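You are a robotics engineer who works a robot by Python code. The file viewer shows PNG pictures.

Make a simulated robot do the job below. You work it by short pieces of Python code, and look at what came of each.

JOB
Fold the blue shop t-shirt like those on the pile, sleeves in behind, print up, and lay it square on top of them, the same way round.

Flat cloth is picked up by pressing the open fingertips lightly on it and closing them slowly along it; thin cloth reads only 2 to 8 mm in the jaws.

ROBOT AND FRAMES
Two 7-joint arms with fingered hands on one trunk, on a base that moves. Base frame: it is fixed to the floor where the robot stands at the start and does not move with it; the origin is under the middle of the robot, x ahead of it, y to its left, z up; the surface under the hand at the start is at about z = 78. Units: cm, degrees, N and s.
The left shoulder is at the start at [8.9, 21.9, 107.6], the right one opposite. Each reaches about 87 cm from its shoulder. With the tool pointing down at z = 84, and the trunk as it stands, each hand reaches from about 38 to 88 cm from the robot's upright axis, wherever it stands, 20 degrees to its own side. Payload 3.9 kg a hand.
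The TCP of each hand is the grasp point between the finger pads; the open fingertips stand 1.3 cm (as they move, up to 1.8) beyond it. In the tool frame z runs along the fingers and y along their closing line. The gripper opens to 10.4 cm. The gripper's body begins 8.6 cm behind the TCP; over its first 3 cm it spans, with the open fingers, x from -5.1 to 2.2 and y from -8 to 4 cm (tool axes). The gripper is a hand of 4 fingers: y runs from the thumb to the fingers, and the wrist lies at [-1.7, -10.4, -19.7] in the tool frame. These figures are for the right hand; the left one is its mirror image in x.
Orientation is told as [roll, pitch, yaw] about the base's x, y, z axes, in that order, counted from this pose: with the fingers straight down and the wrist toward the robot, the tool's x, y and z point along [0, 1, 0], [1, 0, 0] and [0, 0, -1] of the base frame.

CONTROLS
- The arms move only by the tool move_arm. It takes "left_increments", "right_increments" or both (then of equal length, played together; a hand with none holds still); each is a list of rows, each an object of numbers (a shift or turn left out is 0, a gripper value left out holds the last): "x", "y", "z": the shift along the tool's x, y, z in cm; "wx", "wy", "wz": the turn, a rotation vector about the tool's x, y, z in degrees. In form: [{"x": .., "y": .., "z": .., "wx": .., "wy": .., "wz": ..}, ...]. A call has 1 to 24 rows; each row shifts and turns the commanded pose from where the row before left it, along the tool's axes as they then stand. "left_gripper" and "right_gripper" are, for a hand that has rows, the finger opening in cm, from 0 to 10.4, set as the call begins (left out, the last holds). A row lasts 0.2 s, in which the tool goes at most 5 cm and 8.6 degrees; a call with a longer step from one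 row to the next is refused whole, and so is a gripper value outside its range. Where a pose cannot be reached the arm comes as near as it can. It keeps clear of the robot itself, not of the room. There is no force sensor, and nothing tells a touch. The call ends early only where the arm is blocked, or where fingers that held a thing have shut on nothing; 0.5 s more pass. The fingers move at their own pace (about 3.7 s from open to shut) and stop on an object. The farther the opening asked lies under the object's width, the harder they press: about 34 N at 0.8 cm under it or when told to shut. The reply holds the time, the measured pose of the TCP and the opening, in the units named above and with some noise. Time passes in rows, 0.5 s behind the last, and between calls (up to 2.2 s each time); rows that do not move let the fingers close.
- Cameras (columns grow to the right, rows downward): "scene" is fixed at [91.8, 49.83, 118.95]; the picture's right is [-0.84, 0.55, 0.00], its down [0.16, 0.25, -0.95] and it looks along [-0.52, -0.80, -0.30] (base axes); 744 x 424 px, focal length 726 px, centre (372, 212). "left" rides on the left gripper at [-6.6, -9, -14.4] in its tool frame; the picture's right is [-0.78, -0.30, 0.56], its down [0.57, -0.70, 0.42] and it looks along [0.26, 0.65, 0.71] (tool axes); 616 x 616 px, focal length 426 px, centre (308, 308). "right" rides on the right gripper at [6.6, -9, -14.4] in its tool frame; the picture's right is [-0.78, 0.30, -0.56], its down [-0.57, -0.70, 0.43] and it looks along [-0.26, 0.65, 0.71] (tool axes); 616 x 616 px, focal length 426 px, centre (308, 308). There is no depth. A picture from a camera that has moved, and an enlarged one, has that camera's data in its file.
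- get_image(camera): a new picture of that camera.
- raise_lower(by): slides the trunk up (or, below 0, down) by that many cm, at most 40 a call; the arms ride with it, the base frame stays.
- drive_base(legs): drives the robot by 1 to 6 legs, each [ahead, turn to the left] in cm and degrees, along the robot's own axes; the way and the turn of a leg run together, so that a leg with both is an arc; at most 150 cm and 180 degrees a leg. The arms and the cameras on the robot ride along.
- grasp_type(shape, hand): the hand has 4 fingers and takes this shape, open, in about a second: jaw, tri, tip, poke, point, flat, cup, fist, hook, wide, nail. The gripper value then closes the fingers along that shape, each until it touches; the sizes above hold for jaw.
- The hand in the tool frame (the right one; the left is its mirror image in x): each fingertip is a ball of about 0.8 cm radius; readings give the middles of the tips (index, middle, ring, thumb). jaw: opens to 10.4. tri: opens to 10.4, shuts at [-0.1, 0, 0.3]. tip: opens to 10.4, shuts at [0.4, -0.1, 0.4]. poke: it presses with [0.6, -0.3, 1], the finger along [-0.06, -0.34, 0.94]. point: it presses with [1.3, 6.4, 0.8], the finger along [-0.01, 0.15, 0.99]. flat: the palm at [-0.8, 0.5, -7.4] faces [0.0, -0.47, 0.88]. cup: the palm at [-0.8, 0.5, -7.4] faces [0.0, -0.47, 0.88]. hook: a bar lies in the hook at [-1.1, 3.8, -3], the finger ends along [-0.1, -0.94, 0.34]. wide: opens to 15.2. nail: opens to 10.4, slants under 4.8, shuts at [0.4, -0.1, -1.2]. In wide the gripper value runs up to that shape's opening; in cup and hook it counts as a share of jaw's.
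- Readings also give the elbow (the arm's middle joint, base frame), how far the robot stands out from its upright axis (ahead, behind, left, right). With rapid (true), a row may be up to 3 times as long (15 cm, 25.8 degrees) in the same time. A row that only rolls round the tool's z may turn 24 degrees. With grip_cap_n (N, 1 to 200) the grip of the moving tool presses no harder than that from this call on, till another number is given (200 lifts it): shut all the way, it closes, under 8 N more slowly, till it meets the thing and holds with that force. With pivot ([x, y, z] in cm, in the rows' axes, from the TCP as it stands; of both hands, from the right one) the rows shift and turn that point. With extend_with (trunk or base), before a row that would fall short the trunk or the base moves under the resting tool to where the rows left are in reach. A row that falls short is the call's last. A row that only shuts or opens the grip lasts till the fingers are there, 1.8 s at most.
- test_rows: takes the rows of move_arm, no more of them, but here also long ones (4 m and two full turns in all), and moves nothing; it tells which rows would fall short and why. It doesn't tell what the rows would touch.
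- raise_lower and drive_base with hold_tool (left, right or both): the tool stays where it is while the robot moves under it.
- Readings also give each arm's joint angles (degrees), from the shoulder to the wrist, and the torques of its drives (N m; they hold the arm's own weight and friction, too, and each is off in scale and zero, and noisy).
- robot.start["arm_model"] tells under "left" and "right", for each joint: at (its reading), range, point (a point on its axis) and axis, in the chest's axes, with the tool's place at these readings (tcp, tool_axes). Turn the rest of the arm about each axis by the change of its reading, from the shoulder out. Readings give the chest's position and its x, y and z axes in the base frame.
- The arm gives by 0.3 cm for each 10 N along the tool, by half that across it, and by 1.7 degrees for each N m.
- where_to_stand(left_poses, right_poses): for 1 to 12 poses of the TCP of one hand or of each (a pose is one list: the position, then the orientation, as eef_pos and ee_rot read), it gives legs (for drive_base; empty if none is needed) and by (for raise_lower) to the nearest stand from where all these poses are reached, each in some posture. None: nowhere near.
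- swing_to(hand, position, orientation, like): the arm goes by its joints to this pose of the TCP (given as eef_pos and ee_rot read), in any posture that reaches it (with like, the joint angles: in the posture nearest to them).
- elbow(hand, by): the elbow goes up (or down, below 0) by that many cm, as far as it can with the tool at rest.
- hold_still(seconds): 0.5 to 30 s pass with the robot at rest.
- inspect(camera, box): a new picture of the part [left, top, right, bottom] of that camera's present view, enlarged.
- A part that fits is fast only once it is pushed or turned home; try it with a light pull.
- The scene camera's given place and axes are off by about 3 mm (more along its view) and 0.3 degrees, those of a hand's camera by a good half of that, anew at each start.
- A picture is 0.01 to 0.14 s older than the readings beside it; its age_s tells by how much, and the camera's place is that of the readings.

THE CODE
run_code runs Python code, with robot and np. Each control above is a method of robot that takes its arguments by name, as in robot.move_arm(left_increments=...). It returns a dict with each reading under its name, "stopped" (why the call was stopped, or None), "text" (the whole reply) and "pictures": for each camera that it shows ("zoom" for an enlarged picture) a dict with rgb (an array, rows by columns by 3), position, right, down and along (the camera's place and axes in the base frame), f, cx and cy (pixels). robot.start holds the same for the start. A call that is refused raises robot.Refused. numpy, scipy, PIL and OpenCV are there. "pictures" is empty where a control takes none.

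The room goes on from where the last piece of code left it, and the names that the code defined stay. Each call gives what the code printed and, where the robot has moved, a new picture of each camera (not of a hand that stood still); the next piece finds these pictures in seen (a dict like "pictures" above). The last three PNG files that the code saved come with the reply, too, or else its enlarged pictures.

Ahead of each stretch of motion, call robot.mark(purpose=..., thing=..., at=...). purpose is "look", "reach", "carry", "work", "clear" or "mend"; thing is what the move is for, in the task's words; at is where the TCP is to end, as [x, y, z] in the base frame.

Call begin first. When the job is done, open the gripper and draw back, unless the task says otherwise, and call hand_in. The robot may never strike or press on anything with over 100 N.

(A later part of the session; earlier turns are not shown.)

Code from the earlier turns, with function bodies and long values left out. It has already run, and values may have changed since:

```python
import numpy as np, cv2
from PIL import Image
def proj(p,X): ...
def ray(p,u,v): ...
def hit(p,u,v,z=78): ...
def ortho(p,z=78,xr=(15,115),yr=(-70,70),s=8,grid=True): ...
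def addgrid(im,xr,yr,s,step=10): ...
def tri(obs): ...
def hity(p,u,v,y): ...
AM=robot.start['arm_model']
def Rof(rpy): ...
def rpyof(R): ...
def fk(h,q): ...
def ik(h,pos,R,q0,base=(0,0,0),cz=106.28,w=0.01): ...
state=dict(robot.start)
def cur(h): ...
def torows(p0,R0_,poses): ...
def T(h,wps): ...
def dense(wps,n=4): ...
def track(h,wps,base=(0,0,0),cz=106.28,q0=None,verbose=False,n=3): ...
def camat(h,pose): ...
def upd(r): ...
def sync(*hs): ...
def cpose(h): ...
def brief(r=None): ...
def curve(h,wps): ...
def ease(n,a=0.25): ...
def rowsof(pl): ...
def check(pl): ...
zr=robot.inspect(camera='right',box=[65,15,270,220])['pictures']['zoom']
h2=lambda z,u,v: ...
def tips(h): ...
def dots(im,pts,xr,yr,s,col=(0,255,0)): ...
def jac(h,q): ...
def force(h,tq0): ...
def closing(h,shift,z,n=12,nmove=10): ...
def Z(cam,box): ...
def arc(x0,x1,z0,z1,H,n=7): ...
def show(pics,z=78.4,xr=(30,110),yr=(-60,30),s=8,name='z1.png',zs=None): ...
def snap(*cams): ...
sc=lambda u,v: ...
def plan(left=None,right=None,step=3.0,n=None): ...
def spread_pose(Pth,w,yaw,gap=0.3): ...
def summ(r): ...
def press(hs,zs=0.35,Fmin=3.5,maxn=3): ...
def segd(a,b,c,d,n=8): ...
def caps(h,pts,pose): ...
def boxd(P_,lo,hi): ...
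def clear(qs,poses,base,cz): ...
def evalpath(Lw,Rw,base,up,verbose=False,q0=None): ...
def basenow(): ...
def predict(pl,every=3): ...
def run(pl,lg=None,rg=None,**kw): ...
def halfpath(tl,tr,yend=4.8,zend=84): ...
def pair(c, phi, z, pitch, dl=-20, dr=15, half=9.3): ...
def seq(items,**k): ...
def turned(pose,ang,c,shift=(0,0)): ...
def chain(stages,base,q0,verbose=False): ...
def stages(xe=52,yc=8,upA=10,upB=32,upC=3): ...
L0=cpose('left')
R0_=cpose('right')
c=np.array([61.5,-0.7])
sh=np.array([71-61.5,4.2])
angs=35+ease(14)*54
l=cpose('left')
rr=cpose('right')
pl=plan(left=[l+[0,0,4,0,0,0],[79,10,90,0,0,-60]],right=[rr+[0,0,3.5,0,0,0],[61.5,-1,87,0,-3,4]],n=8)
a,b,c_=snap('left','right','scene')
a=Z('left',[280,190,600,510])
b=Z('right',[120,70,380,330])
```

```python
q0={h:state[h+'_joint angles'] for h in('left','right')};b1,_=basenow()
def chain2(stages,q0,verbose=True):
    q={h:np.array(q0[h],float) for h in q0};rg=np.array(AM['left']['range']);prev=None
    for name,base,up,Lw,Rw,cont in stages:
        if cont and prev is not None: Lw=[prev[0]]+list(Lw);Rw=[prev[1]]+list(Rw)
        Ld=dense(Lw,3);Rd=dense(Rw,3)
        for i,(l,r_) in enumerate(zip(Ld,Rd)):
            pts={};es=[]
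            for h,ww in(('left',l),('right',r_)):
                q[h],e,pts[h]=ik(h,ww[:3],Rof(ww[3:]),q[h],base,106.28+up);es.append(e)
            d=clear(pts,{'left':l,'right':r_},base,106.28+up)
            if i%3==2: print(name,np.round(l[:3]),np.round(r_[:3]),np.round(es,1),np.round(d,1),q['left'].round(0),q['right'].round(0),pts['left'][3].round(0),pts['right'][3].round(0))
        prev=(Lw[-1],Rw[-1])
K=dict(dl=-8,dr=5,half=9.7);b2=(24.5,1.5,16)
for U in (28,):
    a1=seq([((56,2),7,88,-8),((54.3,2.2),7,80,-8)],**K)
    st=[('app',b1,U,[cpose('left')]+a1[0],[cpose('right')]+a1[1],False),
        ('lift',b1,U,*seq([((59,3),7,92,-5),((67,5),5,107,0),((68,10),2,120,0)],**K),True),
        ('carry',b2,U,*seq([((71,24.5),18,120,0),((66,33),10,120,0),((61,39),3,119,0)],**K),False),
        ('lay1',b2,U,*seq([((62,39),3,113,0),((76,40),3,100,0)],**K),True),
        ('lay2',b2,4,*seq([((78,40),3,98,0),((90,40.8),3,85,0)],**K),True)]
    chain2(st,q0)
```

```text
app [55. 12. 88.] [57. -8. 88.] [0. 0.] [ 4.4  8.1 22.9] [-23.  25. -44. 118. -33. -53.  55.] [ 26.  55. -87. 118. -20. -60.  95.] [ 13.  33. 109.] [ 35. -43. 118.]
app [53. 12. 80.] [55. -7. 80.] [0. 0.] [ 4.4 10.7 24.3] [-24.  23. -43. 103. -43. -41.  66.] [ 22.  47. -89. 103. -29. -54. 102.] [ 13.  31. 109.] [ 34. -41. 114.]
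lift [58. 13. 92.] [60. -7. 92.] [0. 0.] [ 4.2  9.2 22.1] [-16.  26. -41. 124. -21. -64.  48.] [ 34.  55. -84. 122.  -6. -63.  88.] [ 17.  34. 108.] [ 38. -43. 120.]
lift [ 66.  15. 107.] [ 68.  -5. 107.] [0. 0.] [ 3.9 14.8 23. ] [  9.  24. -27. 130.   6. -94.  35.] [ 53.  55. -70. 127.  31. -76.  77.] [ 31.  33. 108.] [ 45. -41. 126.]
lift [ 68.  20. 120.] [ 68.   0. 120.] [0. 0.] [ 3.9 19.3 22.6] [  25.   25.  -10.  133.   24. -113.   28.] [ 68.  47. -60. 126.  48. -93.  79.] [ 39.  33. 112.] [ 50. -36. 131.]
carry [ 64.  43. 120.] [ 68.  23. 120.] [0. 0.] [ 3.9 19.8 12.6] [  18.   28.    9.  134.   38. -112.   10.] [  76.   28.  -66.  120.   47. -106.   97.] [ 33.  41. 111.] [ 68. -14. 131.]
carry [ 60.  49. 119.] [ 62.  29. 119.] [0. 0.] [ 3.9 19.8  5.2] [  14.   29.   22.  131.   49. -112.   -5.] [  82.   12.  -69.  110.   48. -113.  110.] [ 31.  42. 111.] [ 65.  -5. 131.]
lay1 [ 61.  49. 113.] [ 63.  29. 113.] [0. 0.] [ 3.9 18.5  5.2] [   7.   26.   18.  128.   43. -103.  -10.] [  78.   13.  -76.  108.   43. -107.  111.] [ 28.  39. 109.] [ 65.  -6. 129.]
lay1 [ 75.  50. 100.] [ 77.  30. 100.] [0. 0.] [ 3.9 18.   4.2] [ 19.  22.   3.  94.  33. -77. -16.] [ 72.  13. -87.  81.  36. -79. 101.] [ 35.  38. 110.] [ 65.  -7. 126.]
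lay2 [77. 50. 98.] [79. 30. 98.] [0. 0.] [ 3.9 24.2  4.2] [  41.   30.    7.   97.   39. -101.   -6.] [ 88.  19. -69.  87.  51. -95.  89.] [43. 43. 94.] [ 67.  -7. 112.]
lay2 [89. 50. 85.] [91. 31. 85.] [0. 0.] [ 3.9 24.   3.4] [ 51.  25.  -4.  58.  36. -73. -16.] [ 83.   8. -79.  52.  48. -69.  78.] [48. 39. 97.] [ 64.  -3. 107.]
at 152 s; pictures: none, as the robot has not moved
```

```python
robot.mark(purpose='reach',thing='folded edge of the blue t-shirt',at=[55.5,-7.4,85])
pl=plan(left=[[70,12,90,0,-4,-30],[63,12.5,89,0,-6,-5]],right=[[61,-7,87,0,-6,10]],n=9);check(pl);predict(pl)
r=run(pl,lg=4.5,rg=4.5)
r=upd(robot.raise_lower(by=21,hold_tool='both'));sync();brief()
Lh,Rh=pair((54.3,2.2),7,85,-8,dl=-5,dr=3,half=9.7)
pl=plan(left=[np.array(Lh)+[3,0,2,0,0,0],Lh],right=[np.array(Rh)+[2,0,1,0,0,0],Rh],n=6);check(pl);predict(pl)
```

```text
left 9 rows, max step 2.31 7.57
right 9 rows, max step 0.82 0.92
every row is in reach
left fingertips at the last pose, as now bent (base frame): [[67.6, 11.0, 89.1], [67.8, 13.2, 89.1], [62.0, 15.6, 94.3], [58.1, 12.9, 88.2]]
right fingertips at the last pose, as now bent (base frame): [[65.5, -5.1, 87.1], [65.9, -7.2, 87.1], [60.2, -10.2, 92.3], [56.2, -7.8, 86.2]]
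2 [0. 0.] clr [11.5 18.3 11.4] qL [ 42.  60. -48. 116.  60. -55.  17.] qR [ 40.  48. -71. 134.  12. -88.  83.] el [ 41.  44. 107.] [ 42. -39. 102.]
5 [0. 0.] clr [ 7.2 18.   9.6] qL [ 27.  62. -45. 133.  30. -65.  51.] qR [ 37.  54. -70. 137.  10. -82.  81.] el [ 36.  46. 104.] [ 40. -42. 103.]
8 [0. 0.] clr [ 5.2 17.9 10.4] qL [ 20.  58. -49. 140.  12. -80.  69.] qR [ 35.  59. -69. 139.  10. -78.  79.] el [ 34.  45. 101.] [ 38. -44. 104.]
least clearance (arms, chest, room) [ 5.2 17.9  9.6]
t 158.3 stopped None base [16.08, 0.24, -0.3] chest [16.18, 0.36, 137.16]
left [62.97, 12.48, 88.88] [0.1, -6.0, -4.9] w 4.5 q [14.1, 48.8, -66.5, 109.3, -13.3, -55.1, 82.0] tq [7.69, 5.92, 6.62, 6.08, -1.1, 0.06, 0.1] el [31.4, 42.2, 117.21]
right [60.9, -7.04, 86.91] [0.0, -5.8, 9.9] w 4.43 q [24.5, 46.3, -81.0, 106.0, -15.2, -55.5, 90.3] tq [8.03, 3.07, 5.3, 6.2, -0.77, -0.02, -0.11] el [35.3, -40.14, 117.71]
left 6 rows, max step 2.19 2.85
right 6 rows, max step 1.18 0.92
every row is in reach
left fingertips at the last pose, as now bent (base frame): [[56.2, 11.0, 85.1], [56.2, 13.1, 85.1], [51.6, 14.8, 90.4], [50.1, 11.8, 84.4]]
right fingertips at the last pose, as now bent (base frame): [[58.4, -5.9, 85.1], [58.7, -7.9, 85.1], [54.6, -10.6, 90.3], [52.6, -7.9, 84.3]]
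2 [0. 0.] clr [ 3.5 14.6 14.1] qL [  6.  47. -68. 111. -26. -62.  91.] qR [ 20.  48. -82. 107. -23. -56.  94.] el [ 28.  42. 116.] [ 33. -41. 117.]
5 [0. 0.] clr [ 3.4 13.2 14.1] qL [  1.  46. -71. 110. -34. -61.  96.] qR [ 17.  48. -83. 107. -28. -56.  97.] el [ 25.  42. 115.] [ 32. -41. 117.]
least clearance (arms, chest, room) [ 3.3 13.2 13.6]
at 158 s; pictures: scene, right, left
```

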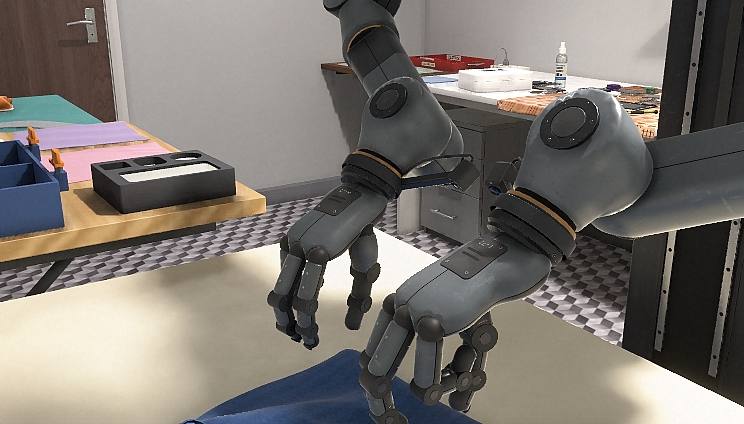

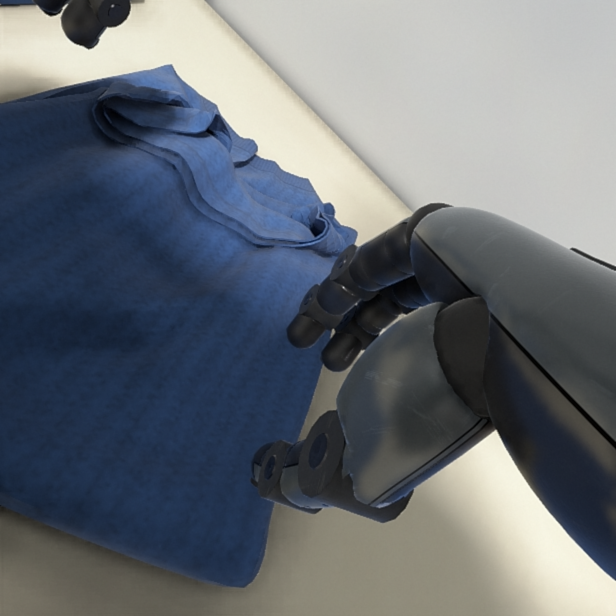

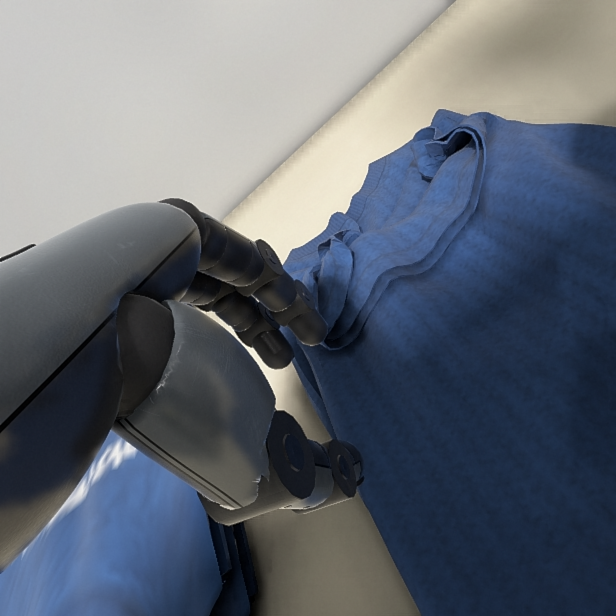

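```python
K=dict(dl=-9,dr=9,half=9.7)
Lh,Rh=pair((54.3,2.2),7,84.5,-8,**K)
pl=plan(left=[np.array(Lh)+[3,0,2,0,0,0],Lh],right=[np.array(Rh)+[2,0,1,0,0,0],Rh],n=6);check(pl)
r=run(pl);brief()
a,b=snap('left','right');xr=(44,70);yr=(-16,22)
A=dots(ortho(a,z=79.6,xr=xr,yr=yr,s=20),tips('left')[[0,1,3]],xr,yr,20)
B=dots(ortho(b,z=79.6,xr=xr,yr=yr,s=20),tips('right')[[0,1,3]],xr,yr,20)
Image.fromarray(np.clip(np.hstack([A,B])*1.4,0,255).astype(np.uint8)).save('z1.png')
```

```text
left 6 rows, max step 2.23 1.39
right 6 rows, max step 1.22 2.68
every row is in reach
left fingertips at the last pose, as now bent (base frame): [[56.1, 10.8, 84.6], [56.3, 12.9, 84.6], [51.8, 14.9, 89.9], [50.1, 12.0, 83.9]]
right fingertips at the last pose, as now bent (base frame): [[58.2, -5.6, 84.6], [58.8, -7.6, 84.6], [55.0, -10.7, 89.8], [52.7, -8.2, 83.8]]
t 159.8 stopped None base [16.08, 0.24, -0.3] chest [16.22, 0.36, 137.37]
left [53.09, 11.9, 84.58] [0.1, -8.1, -2.4] w 4.5 q [0.5, 47.3, -70.4, 108.6, -35.3, -56.4, 94.3] tq [4.17, 3.94, 3.83, 6.66, -1.03, -0.03, 0.07] el [24.71, 41.99, 115.7]
right [55.53, -7.42, 84.53] [0.0, -8.5, 16.0] w 4.43 q [18.1, 49.2, -84.0, 105.6, -29.9, -49.6, 95.4] tq [6.11, 2.65, 4.17, 6.46, -0.63, -0.08, -0.12] el [31.99, -41.49, 117.61]
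at 160 s; pictures: scene, right, left, z1.png
```

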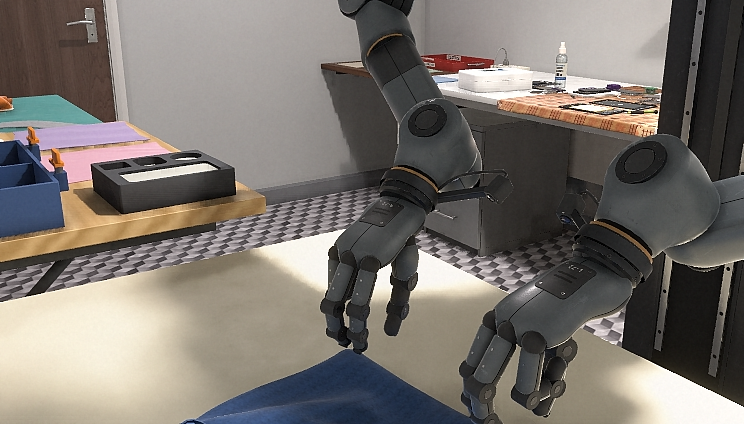

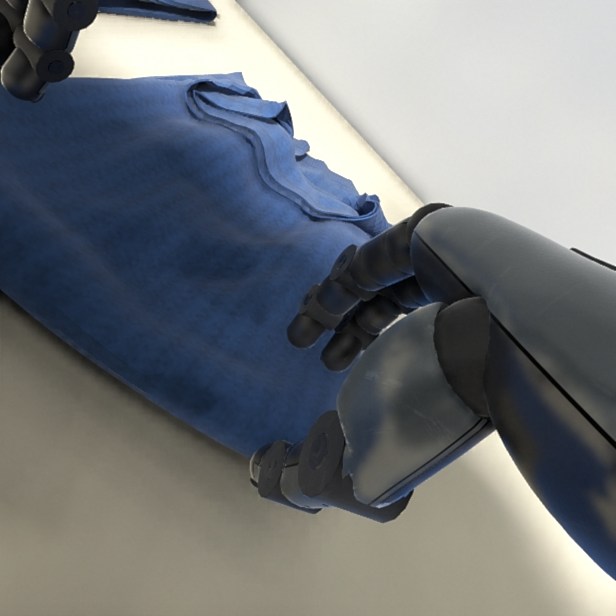

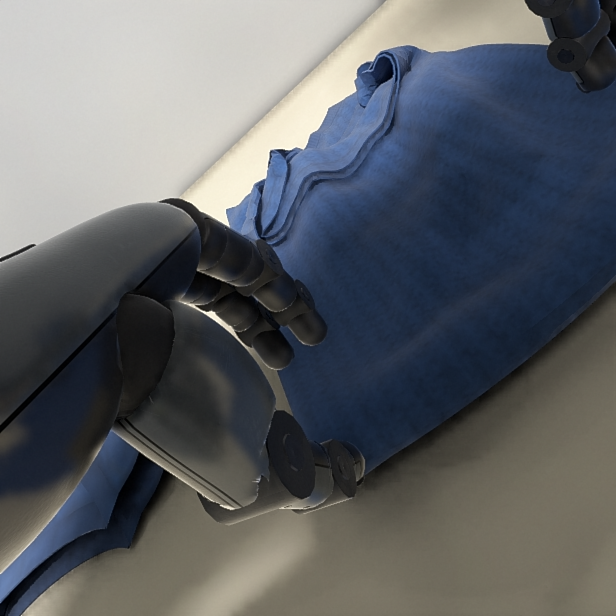

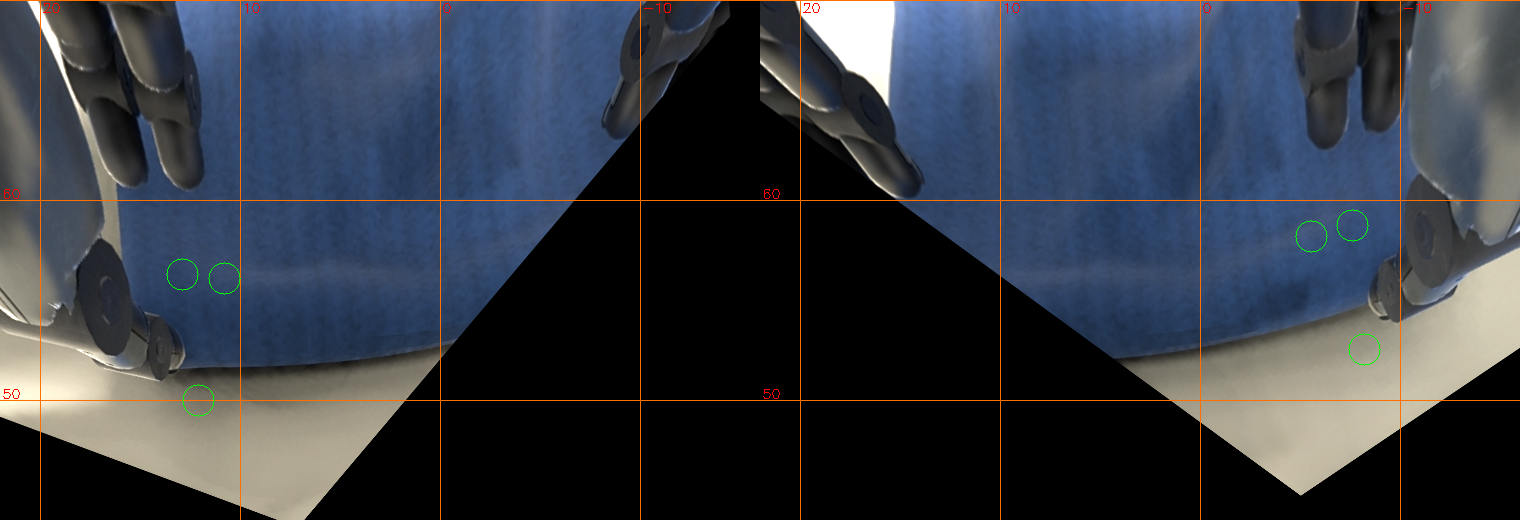

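```python
Lp=cpose('left');Rp=cpose('right');Lp[:3]=[53.4,11.9,82.5];Rp[:3]=[56.2,-7.4,82.5]
robot.mark(purpose='reach',thing='folded edge of the blue t-shirt',at=[56.2,-7.4,79.5])
r=run(plan(left=[Lp],right=[Rp],n=2))
tq0={h:state[h+'_joint torques'] for h in('left','right')}
Lp[2]=79.3;Rp[2]=79.5
r=run(plan(left=[Lp],right=[Rp],n=5));press(['left','right'],Fmin=4.5);print(tips('left').round(1),tips('right').round(1))
```

```text
left cmd z 79.3 [53.37, 11.83, 79.77] F [-3.2  3.9 11. ]
right cmd z 79.5 [56.3, -7.38, 79.72] F [ 1.5 -0.   1.9]
left cmd z 79.3 [53.38, 11.78, 79.82] F [-1.3  1.2 10. ]
right cmd z 79.15 [56.32, -7.32, 79.69] F [ 0.4 -0.4  7.5]
[[56.4 10.7 79.8]
 [56.5 12.7 79.8]
 [52.1 14.9 85. ]
 [50.4 11.9 79. ]] [[ 59.   -5.5  79.7]
 [ 59.6  -7.5  79.7]
 [ 55.7 -10.6  85. ]
 [ 53.4  -8.3  78.9]]
at 163 s; pictures: scene, right, left
```

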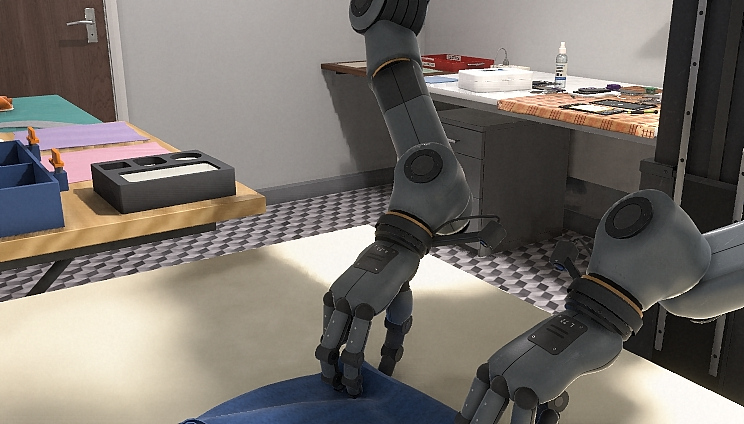

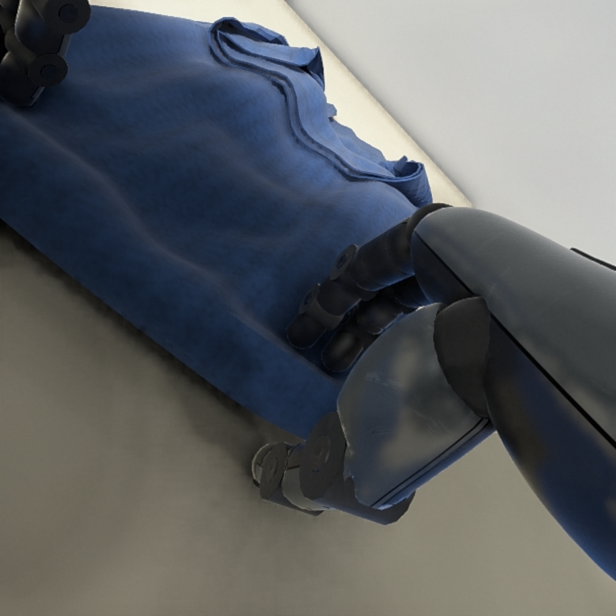

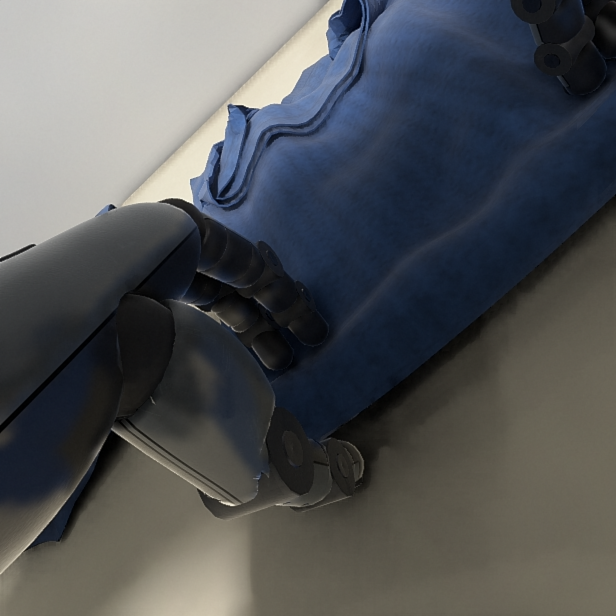

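```python
robot.mark(purpose='reach',thing='pinch the folded edge of the blue t-shirt',at=[56.2,-7.4,79.2])
def cl(h,dp,n=10):
    p=cpose(h);return [p+np.array([0,0,0,0,dp,0])*min(1,(i+1)/7) for i in range(n)]
r=run({'left':cl('left',-6),'right':cl('right',-6)},lg=0,rg=0);brief()
for h in('left','right'): print(state[h+'_fingertips'])
robot.mark(purpose='carry',thing='folded blue t-shirt',at=[58.5,-7,87])
l=cpose('left');rr=cpose('right');d=np.array([np.cos(np.radians(8)),np.sin(np.radians(8)),0,0,0,0]);u=np.array([0,0,1,0,0,0])
r=run(plan(left=[l+0.4*d+3*u,l+2*d+8*u+[0,0,0,0,3,0]],right=[rr+0.4*d+3*u,rr+2*d+8.15*u+[0,0,0,0,3,0]],n=6));brief()
for h in('left','right'): print(state[h+'_fingertips'])
a=Z('left',[230,260,490,520]);b=Z('right',[130,260,390,520])
Image.fromarray(np.clip(np.hstack([a['rgb'],b['rgb']])*1.8,0,255).astype(np.uint8)).save('z1.png')
```

```text
t 165.9 stopped None base [16.08, 0.24, -0.3] chest [15.95, 0.36, 137.25]
left [53.43, 11.74, 79.82] [-0.5, -14.5, -1.9] w 0.22 q [0.1, 42.0, -71.7, 93.7, -51.0, -50.9, 109.0] tq [1.29, 5.82, 1.71, 2.73, 0.14, -0.29, -0.02] el [24.41, 39.91, 113.89]
right [56.25, -7.17, 79.7] [0.0, -14.4, 16.3] w 0.0 q [14.4, 42.7, -82.3, 90.1, -47.2, -42.8, 108.5] tq [3.29, 4.5, 1.98, 1.74, 0.28, -0.18, -0.18] el [30.69, -39.19, 115.02]
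[[-0.7, 0.71, 0.48], [1.1, 0.72, 0.25], [3.01, -0.64, -5.85], [-0.08, -1.13, 0.21]]
[[0.73, 0.48, 0.59], [-1.16, 0.38, 0.2], [-2.99, -0.74, -5.91], [-0.01, -1.49, 0.25]]
t 167.7 stopped None base [16.08, 0.24, -0.3] chest [16.2, 0.36, 137.29]
left [55.37, 12.2, 87.37] [0.0, -11.1, -2.3] w 0.0 q [1.2, 48.7, -68.2, 111.8, -35.0, -57.0, 92.9] tq [4.73, 5.11, 4.54, 5.99, -1.14, -0.43, 0.07] el [25.1, 42.54, 116.19]
right [58.21, -7.13, 87.38] [0.2, -11.2, 16.1] w 0.0 q [19.6, 50.3, -81.5, 108.1, -28.4, -49.6, 93.6] tq [6.85, 4.23, 4.72, 5.71, -0.69, -0.32, -0.15] el [32.69, -41.91, 118.2]
[[-0.7, 0.64, 0.51], [1.1, 0.72, 0.25], [2.97, -0.37, -6.52], [0.02, -1.28, 0.28]]
[[0.73, 0.48, 0.59], [-1.09, 0.39, 0.32], [-2.96, -0.47, -6.42], [-0.01, -1.49, 0.25]]
at 168 s; pictures: scene, right, left, z1.png
```

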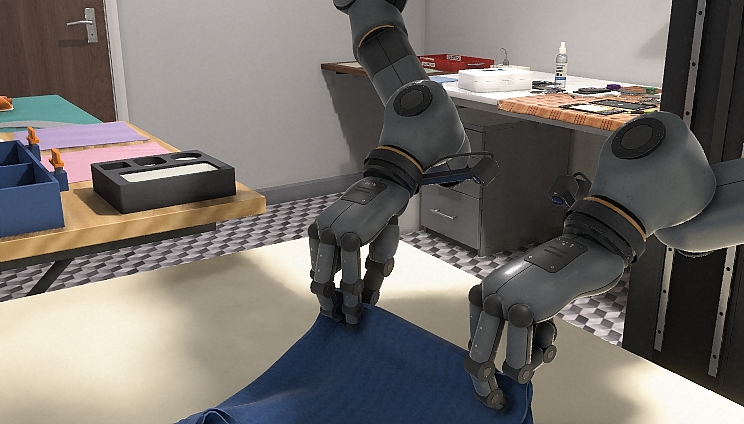

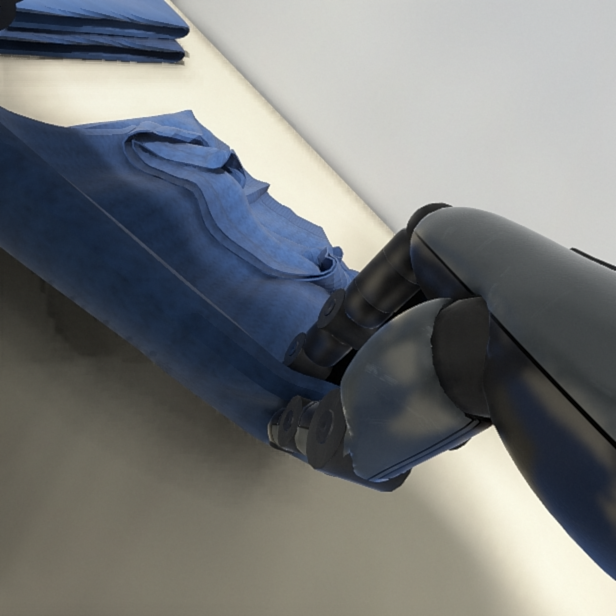

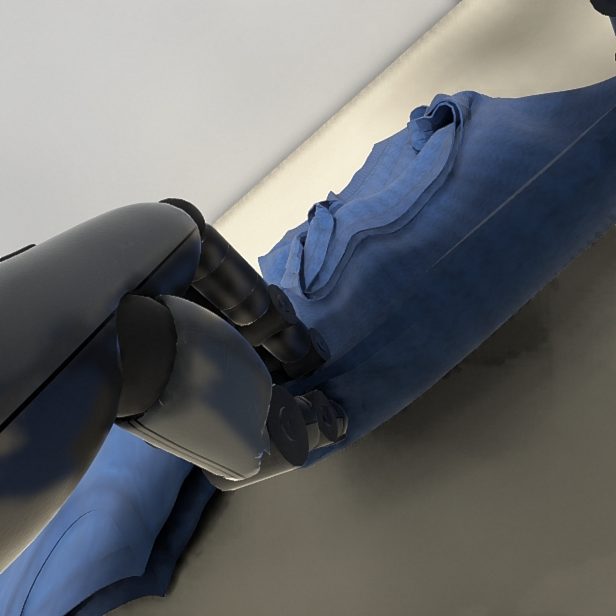

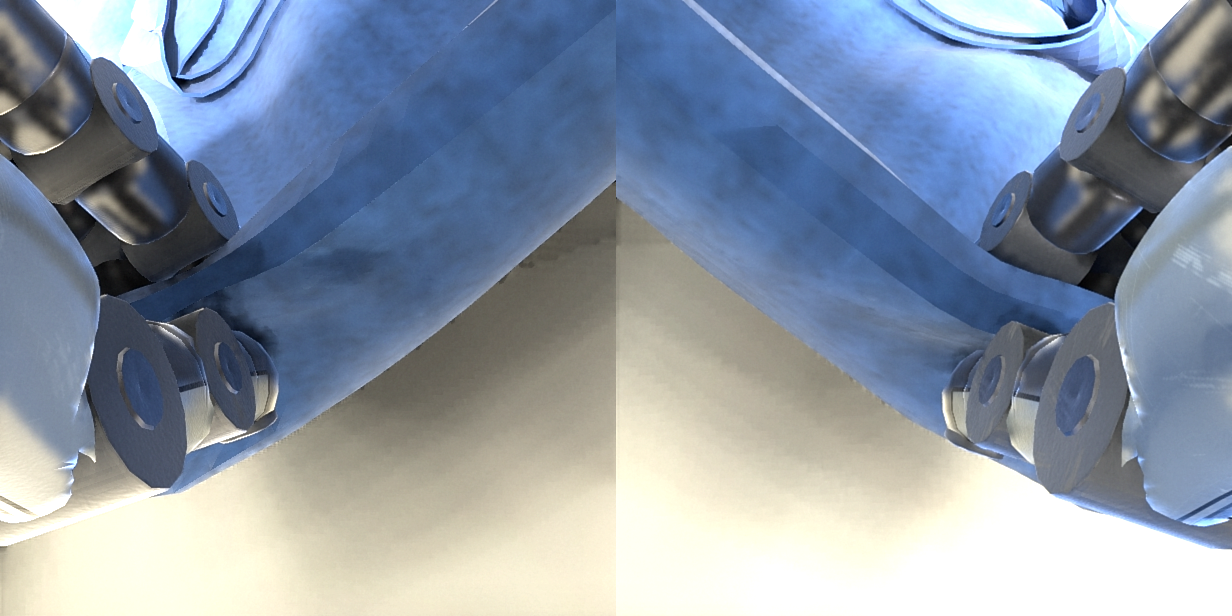

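```python
half=np.linalg.norm(cpose('left')[:2]-cpose('right')[:2])/2;print(half)
K=dict(dl=-10.5,dr=7.5,half=half)
Lw,Rw=seq([((61,3.2),8.5,97,-9),((67,4.2),8,107,-9),((71,5),7,113,-10),((72,6),6,118,-10)],**K)
robot.mark(purpose='carry',thing='folded blue t-shirt',at=Rw[-1][:3])
pl=plan(left=Lw,right=Rw,n=24);check(pl);predict(pl,6)
r=run(pl);brief()
```

```text
9.7510255870857
left 24 rows, max step 1.84 0.43
right 24 rows, max step 1.83 0.44
every row is in reach
left fingertips at the last pose, as now bent (base frame): [[71.5, 15.0, 117.7], [71.8, 16.8, 117.9], [69.6, 18.9, 124.4], [69.7, 15.9, 117.6]]
right fingertips at the last pose, as now bent (base frame): [[73.4, -2.9, 117.8], [73.7, -4.6, 117.9], [72.1, -7.0, 124.4], [71.6, -4.1, 117.6]]
5 [0. 0.] clr [ 5.6 13.7 11.8] qL [  5.  53. -65. 123. -22. -63.  84.] qR [ 26.  54. -80. 118. -14. -56.  86.] el [ 27.  44. 118.] [ 35. -43. 121.]
11 [0. 0.] clr [ 5.6 17.4 10.5] qL [ 14.  57. -57. 132.  -4. -71.  76.] qR [ 38.  57. -74. 126.   5. -62.  78.] el [ 31.  45. 121.] [ 40. -43. 125.]
17 [0. 0.] clr [ 5.6 22.4 10.4] qL [ 26.  59. -47. 133.  16. -75.  68.] qR [ 50.  56. -67. 124.  22. -67.  72.] el [ 36.  45. 124.] [ 44. -41. 128.]
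23 [0. 0.] clr [ 5.6 24.4  9.7] qL [ 31.  63. -39. 134.  28. -77.  64.] qR [ 57.  55. -63. 125.  31. -73.  71.] el [ 38.  46. 127.] [ 46. -40. 131.]
least clearance (arms, chest, room) [ 5.6 13.5  9.7]
t 173.3 stopped None base [16.08, 0.24, -0.3] chest [16.23, 0.36, 137.32]
left [71.02, 15.7, 118.07] [-0.2, -10.0, -4.6] w 0.0 q [31.5, 63.2, -39.4, 134.2, 28.5, -76.9, 63.9] tq [10.16, 9.2, 9.54, 2.62, -1.58, 0.14, 0.05] el [37.72, 46.1, 127.1]
right [73.01, -3.69, 118.14] [0.0, -10.2, 13.9] w 0.0 q [56.7, 54.9, -62.6, 125.0, 30.9, -72.9, 70.6] tq [12.85, 4.17, 8.86, 2.06, -0.96, -0.04, -0.16] el [45.92, -40.3, 131.1]
at 174 s; pictures: scene, right, left
```

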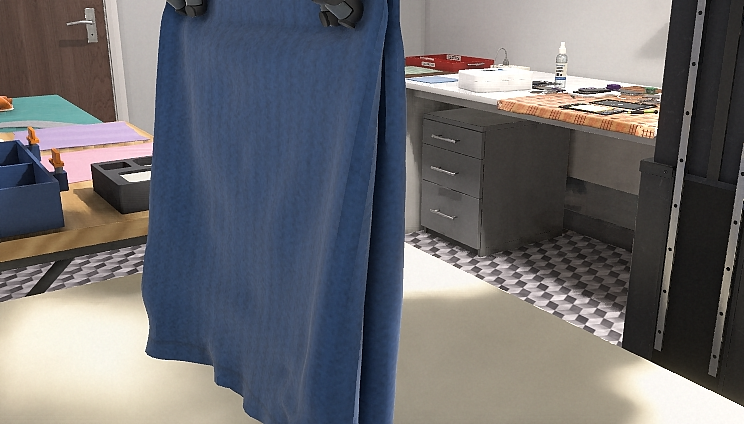

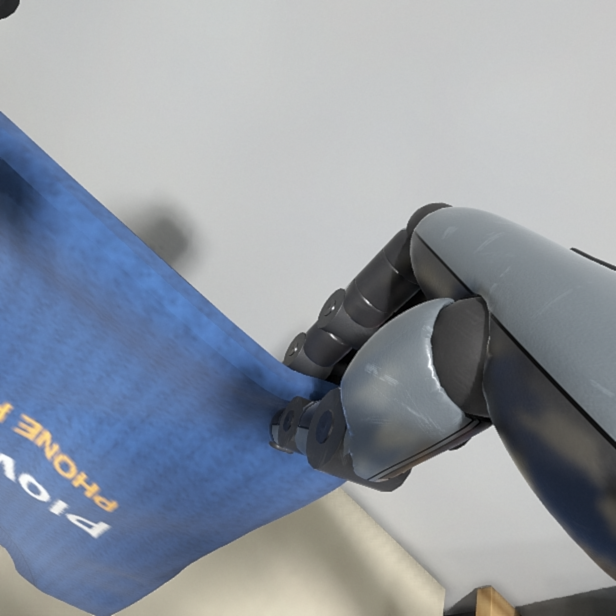

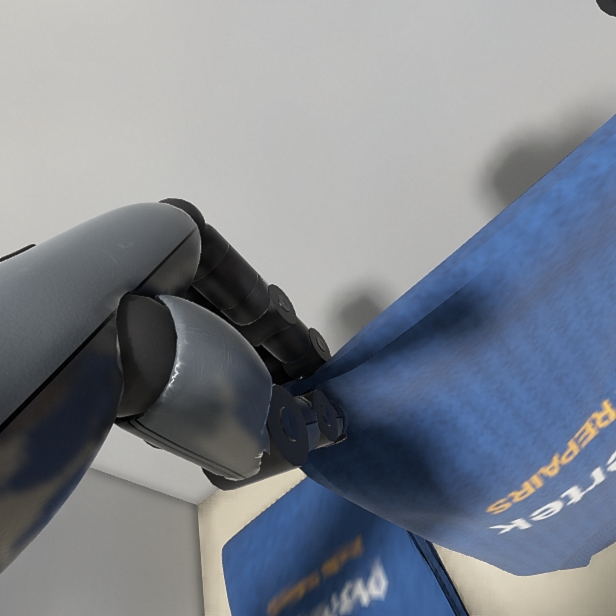

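```python
L12=seen['left'];R12=seen['right'];S12=seen['scene']
n_=np.array([np.cos(np.radians(6)),np.sin(np.radians(6)),0]);s_=np.array([-n_[1],n_[0],0]);c0=np.array([72,6,118.])
def onplane(p,u,v,off):
    o,d=ray(p,u,v);X=o+d*((c0+off*n_-o)@n_)/(d@n_);return np.round([(X-c0)@s_,X[2]-118],1)
for off in (-3,-1.5,0):
    print(off,'R shoulder',onplane(R12,108,614,off),'R top corner',onplane(R12,345,483,off),'L shoulder',onplane(L12,520,575,off),'L collar',onplane(L12,590,568,off),'L top',onplane(L12,300,468,off),'print',onplane(R12,108,530,off),onplane(L12,492,530,off))
print('print tri',tri([(R12,0,455),(L12,616,480)]))
for off in (0,1.5,3): print(off,'hem right',onplane(S12,147,352,off),'hem mid',onplane(S12,215,385,off),'edge L',onplane(S12,358,420,off),onplane(S12,385,20,off))
print('L edge front half',onplane(S12,394,420,-1.5),onplane(S12,400,20,-1.5))
# pile outline from the earlier views
print('pile',[hit(zr,u/2,v/2,z).round(1).tolist() for u,v,z in((1175,962,80.6),(972,478,80.8),(150,204,81.2),(360,823,81),(62,327,80.6),(165,662,80.6))])
Image.fromarray(np.hstack([ortho(L12,z=80.9,xr=(70,106),yr=(20,64),s=14),ortho(seen['left'],z=78,xr=(70,106),yr=(20,64),s=14)])).save('z1.png')
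```

```text
-3 R shoulder [-14.1 -29.7] R top corner [-12.2   1.2] L shoulder [ 10.5 -23.3] L collar [  6.9 -32.7] L top [11.1  0.9] print [ -8.4 -15.3] [  9.  -14.1]
-1.5 R shoulder [-15.7 -36.7] R top corner [-13.4  -0.7] L shoulder [ 11.4 -29.1] L collar [  7.2 -40. ] L top [12.1 -1. ] print [ -9.  -19.9] [  9.6 -18.5]
0 R shoulder [-17.2 -43.6] R top corner [-14.7  -2.6] L shoulder [ 12.2 -35. ] L collar [  7.5 -47.3] L top [13.  -2.9] print [ -9.6 -24.5] [ 10.2 -22.8]
print tri (array([72.29582227,  6.63343249, 89.49135328]), [0.9216155812089073, 0.9216155812089378])
0 hem right [-24.9 -35. ] hem mid [ -9.6 -31.8] edge L [ 10.3 -25. ] [12.7 -0.7]
1.5 hem right [-20.8 -32.7] hem mid [ -6.5 -29.7] edge L [ 12.2 -23.4] [14.5 -0.6]
3 hem right [-16.7 -30.5] hem mid [ -3.3 -27.7] edge L [ 14.2 -21.8] [16.3 -0.5]
L edge front half [ 12.  -24.8] [12.2 -0.8]
pile [[94.6, 28.1, 80.6], [93.5, 54.6, 80.8], [60.9, 52.4, 81.2], [63.0, 25.4, 81.0], [57.4, 45.2, 80.6], [58.4, 30.8, 80.6]]
at 174 s; pictures: z1.png
```

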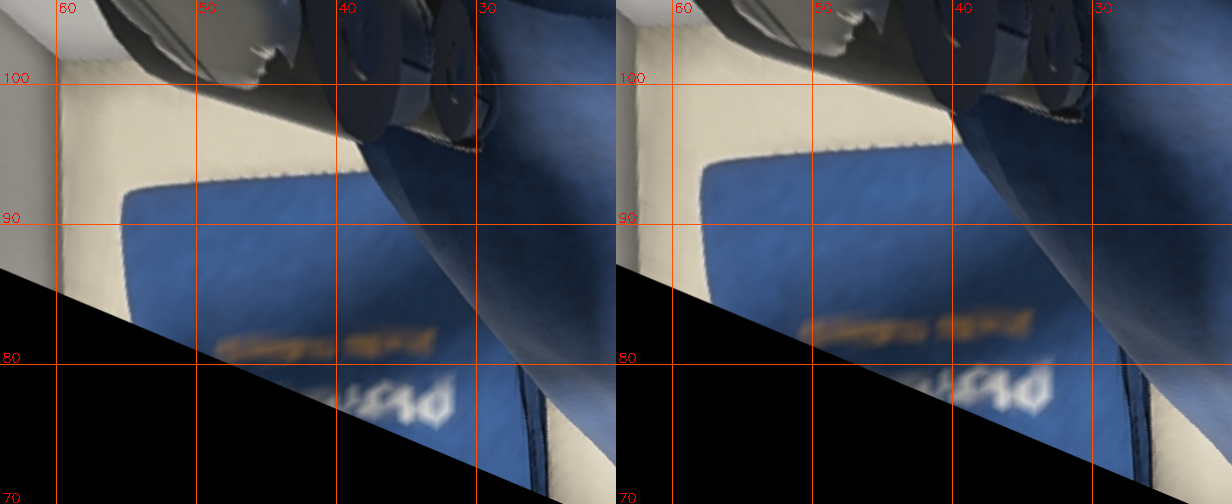

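```python
q0={h:state[h+'_joint angles'] for h in('left','right')}
ym=lambda x:40.5+0.058*(x-76)
K=dict(dl=-6,dr=12,half=half)
for b2 in ((24.6,1.5,16),(23,1.3,18)):
    a=np.radians(b2[2]+0.3);cm=np.array(b2[:2])+np.array([[np.cos(a),-np.sin(a)],[np.sin(a),np.cos(a)]])@[55.8,5.6]
    st=[('carry',b2,31,*seq([(cm,6+b2[2],118,-10),((64,32),12,118,-10),((55,ym(55)),3.3,116,-10)],**K),False),
        ('lay1',b2,31,*seq([((56,ym(56)),3.3,112,-10),((64,ym(64)),3.3,107,-5),((75,ym(75)),3.3,97,0)],**K),True),
        ('lay2',b2,4,*seq([((77,ym(77)),3.3,95,0),((90.3,ym(90.3)),3.3,84.5,5),((94,ym(94)),3.3,85,0)],**K),True)]
    print(b2);chain2(st,q0)
```

```text
(24.6, 1.5, 16)
carry [ 62.  42. 118.] [ 66.  22. 118.] [0.2 0. ] [ 5.6 10.9 14.2] [   5.    5.    9.  142.   16. -101.   -7.] [  64.   30.  -73.  127.   22. -101.   91.] [ 30.  29. 109.] [ 66. -17. 128.]
carry [ 54.  49. 116.] [ 56.  30. 116.] [0. 0.] [ 4.3 10.3  5.2] [  10.   -1.   38.  140.   33. -113.  -32.] [  78.    7.  -84.  116.   32. -113.  116.] [ 32.  28. 109.] [ 64.  -4. 131.]
lay1 [ 55.  49. 112.] [ 57.  30. 112.] [0. 0.] [3.6 8.9 5.1] [   6.   -5.   36.  137.   31. -106.  -37.] [  76.    8.  -89.  113.   29. -108.  118.] [ 31.  26. 109.] [ 64.  -4. 130.]
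lay1 [ 63.  50. 107.] [ 65.  30. 107.] [0. 0.] [4.8 9.9 4.7] [ 11.  -3.  27. 120.  21. -96. -36.] [ 74.  14. -90. 103.  30. -92. 110.] [ 33.  27. 109.] [ 65.  -7. 130.]
lay1 [74. 50. 97.] [76. 31. 97.] [0. 0.] [ 4.9 12.7  4.2] [ 22.   1.  22.  87.  15. -77. -34.] [ 70.  11. -94.  76.  32. -68. 100.] [ 38.  29. 111.] [ 64.  -7. 127.]
lay2 [76. 50. 95.] [78. 31. 95.] [0. 0.] [ 4.9 20.   4. ] [  44.    9.   23.   96.   14. -107.  -23.] [ 87.  22. -73.  91.  51. -88.  87.] [47. 34. 92.] [ 67.  -9. 111.]
lay2 [90. 51. 84.] [91. 32. 84.] [0. 0.] [ 4.5 23.6  3.4] [ 60.  15.  15.  46.  16. -77. -23.] [ 85.   5. -78.  44.  58. -64.  64.] [ 52.  35. 100.] [ 64.  -2. 108.]
lay2 [93. 51. 85.] [95. 32. 85.] [0. 0.] [ 4.9 22.4  3.1] [ 68.  17.  14.  31.  20. -65. -25.] [ 87.  -2. -81.  28.  60. -57.  59.] [ 53.  36. 104.] [ 61.   1. 108.]
(23, 1.3, 18)
carry [ 62.  42. 118.] [ 66.  22. 118.] [0. 0.] [ 5.6 21.   3.8] [ -7.  78.  -2. 142.  44. -57.  45.] [ 63.  33. -72. 127.  23. -99.  90.] [ 15.  52. 131.] [ 65. -17. 128.]
carry [ 54.  49. 116.] [ 56.  30. 116.] [0. 0.] [ 5.6 13.   5.2] [-33.  66.  27. 139.  68. -53.   6.] [  76.   10.  -82.  116.   30. -113.  114.] [  6.  47. 128.] [ 63.  -4. 130.]
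lay1 [ 55.  49. 112.] [ 57.  30. 112.] [0. 0.] [ 5.6 14.   5.1] [-31.  65.  18. 135.  62. -48.   7.] [  74.   11.  -87.  113.   27. -108.  115.] [  7.  47. 127.] [ 63.  -5. 129.]
lay1 [ 63.  50. 107.] [ 65.  30. 107.] [0. 0.] [ 5.3 23.2  4.7] [ -3.  64.  -8. 120.  55. -52.  11.] [ 71.  17. -88. 103.  28. -92. 108.] [ 16.  50. 124.] [ 64.  -8. 129.]
lay1 [74. 50. 97.] [76. 31. 97.] [0. 0.] [ 4.9 23.1  4.2] [ 23.  47. -28.  87.  50. -51.   3.] [ 68.  13. -91.  75.  31. -68.  98.] [ 29.  47. 119.] [ 63.  -7. 127.]
lay2 [76. 50. 95.] [78. 31. 95.] [0. 0.] [ 4.9 26.2  4. ] [ 41.  57. -19.  97.  63. -77.   9.] [ 85.  23. -71.  90.  50. -88.  85.] [ 34.  51. 101.] [ 66.  -8. 111.]
lay2 [90. 51. 84.] [91. 32. 84.] [0.1 0. ] [ 4.5 23.7  3.4] [ 67.  31. -36.  38.  61. -63. -10.] [ 84.   5. -76.  40.  58. -64.  61.] [ 48.  41. 105.] [ 62.  -1. 107.]
lay2 [93. 51. 85.] [95. 32. 85.] [0.8 0.2] [ 4.9 22.2  3.5] [ 77.  27. -53.  21.  81. -51. -18.] [ 88.  -3. -85.  21.  67. -54.  55.] [ 51.  37. 108.] [ 59.   3. 108.]
at 174 s; pictures: none, as the robot has not moved
```

```python
K=dict(dl=-6,dr=12,half=half)
Lw,Rw=seq([((69,18),6,118,-10),((61,32),5,117.5,-10),((55.5,ym(55)),3.3,116,-10),((55.5,ym(55)),3.3,113,-10),((57.5,ym(56)),3.3,111,-9),((64,ym(64)),3.3,106,-5),((70,ym(70)),3.3,101,-3)],**K)
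pl=plan(left=Lw,right=Rw,n=32);check(pl);predict(pl,3)
```

```text
left 32 rows, max step 2.95 1.24
right 32 rows, max step 2.98 1.25
right hand would fall short: row 24 (row 24: the arm would meet the robot's body; short by 0.7 cm and 0.0 degrees; the last pose is in reach with the trunk moved by -5.0 cm; with extend_with the robot looks for a place from which the rows are in reach)
left fingertips at the last pose, as now bent (base frame): [[70.0, 49.2, 100.6], [70.1, 51.0, 100.8], [68.8, 53.0, 107.6], [68.1, 50.0, 100.7]]
right fingertips at the last pose, as now bent (base frame): [[70.8, 31.3, 100.7], [71.2, 29.5, 100.9], [70.5, 27.3, 107.5], [69.1, 30.0, 100.8]]
2 [0. 0.] clr [ 5.6 24.6  8.1] qL [ 27.  67. -36. 136.  30. -75.  64.] qR [ 59.  50. -64. 123.  30. -75.  71.] el [ 36.  48. 128.] [ 47. -38. 131.]
5 [0. 0.] clr [ 5.6 24.9  6. ] qL [ 18.  75. -27. 138.  33. -69.  64.] qR [ 62.  43. -67. 121.  29. -77.  73.] el [ 32.  50. 130.] [ 49. -35. 130.]
8 [0. 0.] clr [ 5.6 24.6  4.5] qL [ -4.  82.  -7. 139.  38. -61.  60.] qR [ 65.  33. -70. 117.  27. -82.  76.] el [ 26.  51. 133.] [ 51. -30. 130.]
11 [0. 0.] clr [ 5.5 23.7  5.2] qL [-25.  74.  16. 140.  44. -58.  44.] qR [ 69.  22. -73. 112.  26. -87.  82.] el [ 19.  51. 130.] [ 52. -24. 129.]
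14 [0. 0.] clr [ 5.6 20.5  7.1] qL [-38.  64.  30. 140.  53. -56.  28.] qR [ 72.  11. -75. 106.  25. -92.  87.] el [ 13.  49. 129.] [ 52. -18. 129.]
17 [0. 0.] clr [ 5.7 16.5  6.7] qL [-47.  56.  43. 136.  67. -54.   8.] qR [ 76.  -3. -78.  97.  24. -96.  92.] el [  8.  46. 128.] [ 51. -11. 129.]
20 [0. 0.] clr [ 5.6 15.6  5.2] qL [-47.  53.  38. 133.  66. -50.   2.] qR [ 74.  -6. -83.  92.  22. -93.  96.] el [  7.  45. 127.] [ 50. -10. 128.]
23 [0. 0.] clr [ 5.4 20.2  4.9] qL [-34.  60.  23. 122.  60. -48.   7.] qR [ 73.  -7. -84.  80.  25. -82.  92.] el [ 13.  48. 126.] [ 49. -10. 128.]
26 [0. 0.] clr [ 5.2 19.4  4.6] qL [-21.  62.  10. 111.  57. -48.   8.] qR [ 73. -10. -85.  66.  28. -72.  87.] el [ 18.  48. 125.] [ 49.  -9. 127.]
29 [0. 0.] clr [ 5.2 18.2  4.5] qL [-11.  61.   2. 104.  56. -48.   7.] qR [ 73. -14. -86.  53.  31. -64.  84.] el [ 22.  48. 123.] [ 47.  -7. 127.]
31 [0. 0.] clr [ 5.1 17.4  4.4] qL [ -8.  60.  -1. 100.  56. -47.   6.] qR [ 73. -17. -87.  47.  32. -60.  82.] el [ 23.  48. 123.] [ 47.  -6. 127.]
least clearance (arms, chest, room) [ 5.1 15.6  4.4]
at 174 s; pictures: scene
```

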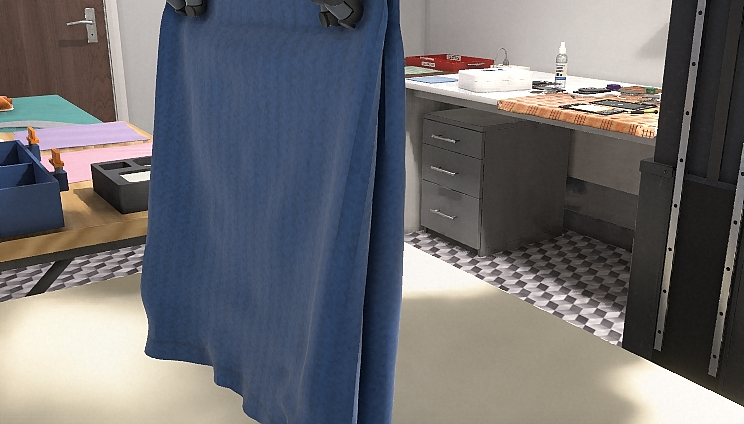

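```python
for th in (20,24):
    bA=(16.2,0.4,th);a=np.radians(th+0.3);cm=np.array(bA[:2])+np.array([[np.cos(a),-np.sin(a)],[np.sin(a),np.cos(a)]])@[55.8,5.6]
    bB=(16.2+8*np.cos(a),0.4+8*np.sin(a),th)
    st=[('carry',bA,31,*seq([(cm,6+th,118,-10),((60,33),14,117.5,-10),((55.5,ym(55)),3.3,116,-10)],**K),False),
        ('lay1',bA,31,*seq([((55.7,ym(56)),3.3,112.5,-10),((64,ym(64)),3.3,106,-5),((72,ym(72)),3.3,99,0)],**K),True),
        ('base',bB,31,*seq([((72,ym(72)),3.3,99,0)],**K),True),
        ('lay2',bB,6,*seq([((72,ym(72)),3.3,99,0),((90.3,ym(90.3)),3.3,84.5,5),((94,ym(94)),3.3,85,0)],**K),True)]
    print(bA,bB);chain2(st,q0)
```

```text
(16.2, 0.4, 20) (np.float64(23.70311147689518), np.float64(3.1754852125860467), 20)
carry [ 58.  42. 118.] [ 62.  24. 118.] [0. 0.] [ 5.6 23.1  3.6] [  9.  82. -18. 135.  44. -53.  50.] [ 63.  35. -70. 122.  23. -94.  87.] [ 10.  52. 133.] [ 59. -17. 129.]
carry [ 55.  49. 116.] [ 56.  30. 116.] [0. 0.] [ 5.6 20.6  4.3] [-10.  91.  -1. 127.  69. -36.  21.] [  67.   15.  -75.  110.   21. -108.  100.] [  6.  51. 137.] [ 57.  -7. 127.]
lay1 [ 55.  49. 112.] [ 56.  30. 112.] [0. 0.] [ 5.6 20.8  4.3] [ -7.  86.  -8. 126.  63. -35.  21.] [  65.   15.  -79.  108.   19. -104.  102.] [  7.  51. 135.] [ 57.  -8. 126.]
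lay1 [ 63.  50. 106.] [ 65.  30. 106.] [0. 0.] [ 5.3 23.4  4.7] [ 21.  66. -31. 106.  57. -47.  14.] [ 63.  18. -79.  94.  22. -87.  96.] [ 16.  51. 126.] [ 57. -10. 126.]
lay1 [71. 50. 99.] [73. 31. 99.] [0. 0.] [ 4.9 22.5  4.3] [ 37.  48. -41.  78.  57. -47.   5.] [ 63.  13. -80.  70.  28. -69.  88.] [ 27.  47. 123.] [ 56.  -8. 125.]
base [71. 50. 99.] [73. 31. 99.] [0. 0.] [ 4.9 22.6  4. ] [ 23.  57. -37.  99.  50. -48.  15.] [ 58.  19. -82.  90.  22. -80.  96.] [ 26.  52. 123.] [ 64.  -8. 123.]
lay2 [71. 50. 99.] [73. 31. 99.] [0. 0.] [ 4.9 25.9  0.6] [ 38.  70. -22. 111.  72. -73.  18.] [  74.   23.  -60.  104.   41. -104.   86.] [ 28.  55. 107.] [ 67.  -7. 108.]
lay2 [90. 51. 84.] [91. 32. 84.] [0.1 0. ] [ 4.5 24.3  3.4] [ 66.  31. -45.  43.  65. -60.  -5.] [ 74.  13. -67.  54.  45. -69.  64.] [ 47.  43. 106.] [ 65.  -3. 106.]
lay2 [93. 51. 85.] [95. 32. 85.] [0.4 0. ] [ 4.9 24.1  3.3] [ 76.  23. -52.  21.  78. -50. -17.] [ 76.  11. -69.  45.  43. -62.  62.] [ 51.  39. 109.] [ 64.  -1. 106.]
(16.2, 0.4, 24) (np.float64(23.49122621308356), np.float64(3.6921148688408705), 24)
carry [ 58.  42. 118.] [ 62.  24. 118.] [0. 0.] [ 5.6 22.9  3.7] [ 20.  77. -28. 133.  44. -56.  47.] [ 60.  40. -69. 126.  23. -95.  88.] [ 10.  52. 131.] [ 61. -17. 129.]
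carry [ 55.  49. 116.] [ 56.  30. 116.] [0. 0.] [ 5.6 21.5  3.9] [ 10.  89. -19. 126.  69. -37.  21.] [  65.   19.  -74.  114.   21. -110.  101.] [  6.  52. 137.] [ 58.  -7. 127.]
lay1 [ 55.  49. 112.] [ 56.  30. 112.] [0. 0.] [ 5.6 21.7  4. ] [ 10.  85. -23. 124.  62. -36.  21.] [  63.   19.  -78.  111.   19. -106.  103.] [  7.  52. 134.] [ 58.  -7. 126.]
lay1 [ 63.  50. 106.] [ 65.  30. 106.] [0. 0.] [ 5.3 23.8  4.7] [ 30.  63. -39. 103.  58. -46.  14.] [ 61.  23. -78.  98.  21. -89.  97.] [ 16.  51. 127.] [ 58.  -9. 125.]
lay1 [71. 50. 99.] [73. 31. 99.] [0. 0.] [ 4.9 23.3  4.3] [ 44.  44. -48.  73.  60. -46.   4.] [ 61.  20. -79.  76.  27. -71.  90.] [ 27.  47. 124.] [ 58.  -8. 125.]
base [71. 50. 99.] [73. 31. 99.] [0. 0.] [ 4.9 23.2  3.6] [ 30.  54. -45.  96.  50. -47.  16.] [ 55.  25. -80.  95.  21. -81.  97.] [ 26.  52. 123.] [ 65.  -8. 123.]
lay2 [71. 50. 99.] [73. 31. 99.] [0. 0.] [ 4.9 26.3  0.3] [ 47.  66. -30. 108.  71. -72.  18.] [  71.   29.  -59.  109.   42. -105.   88.] [ 28.  55. 108.] [ 68.  -7. 107.]
lay2 [90. 51. 84.] [91. 32. 84.] [0.2 0. ] [ 4.5 25.4  3.5] [ 75.  22. -51.  28.  72. -56. -11.] [ 70.  22. -66.  63.  43. -72.  67.] [ 48.  40. 108.] [ 67.  -4. 105.]
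lay2 [93. 51. 85.] [95. 32. 85.] [1.7 0. ] [ 4.9 25.3  3.9] [ 80.  19. -66.  21.  89. -46. -15.] [ 72.  20. -67.  56.  41. -65.  66.] [ 49.  39. 110.] [ 67.  -2. 106.]
at 174 s; pictures: none, as the robot has not moved
```

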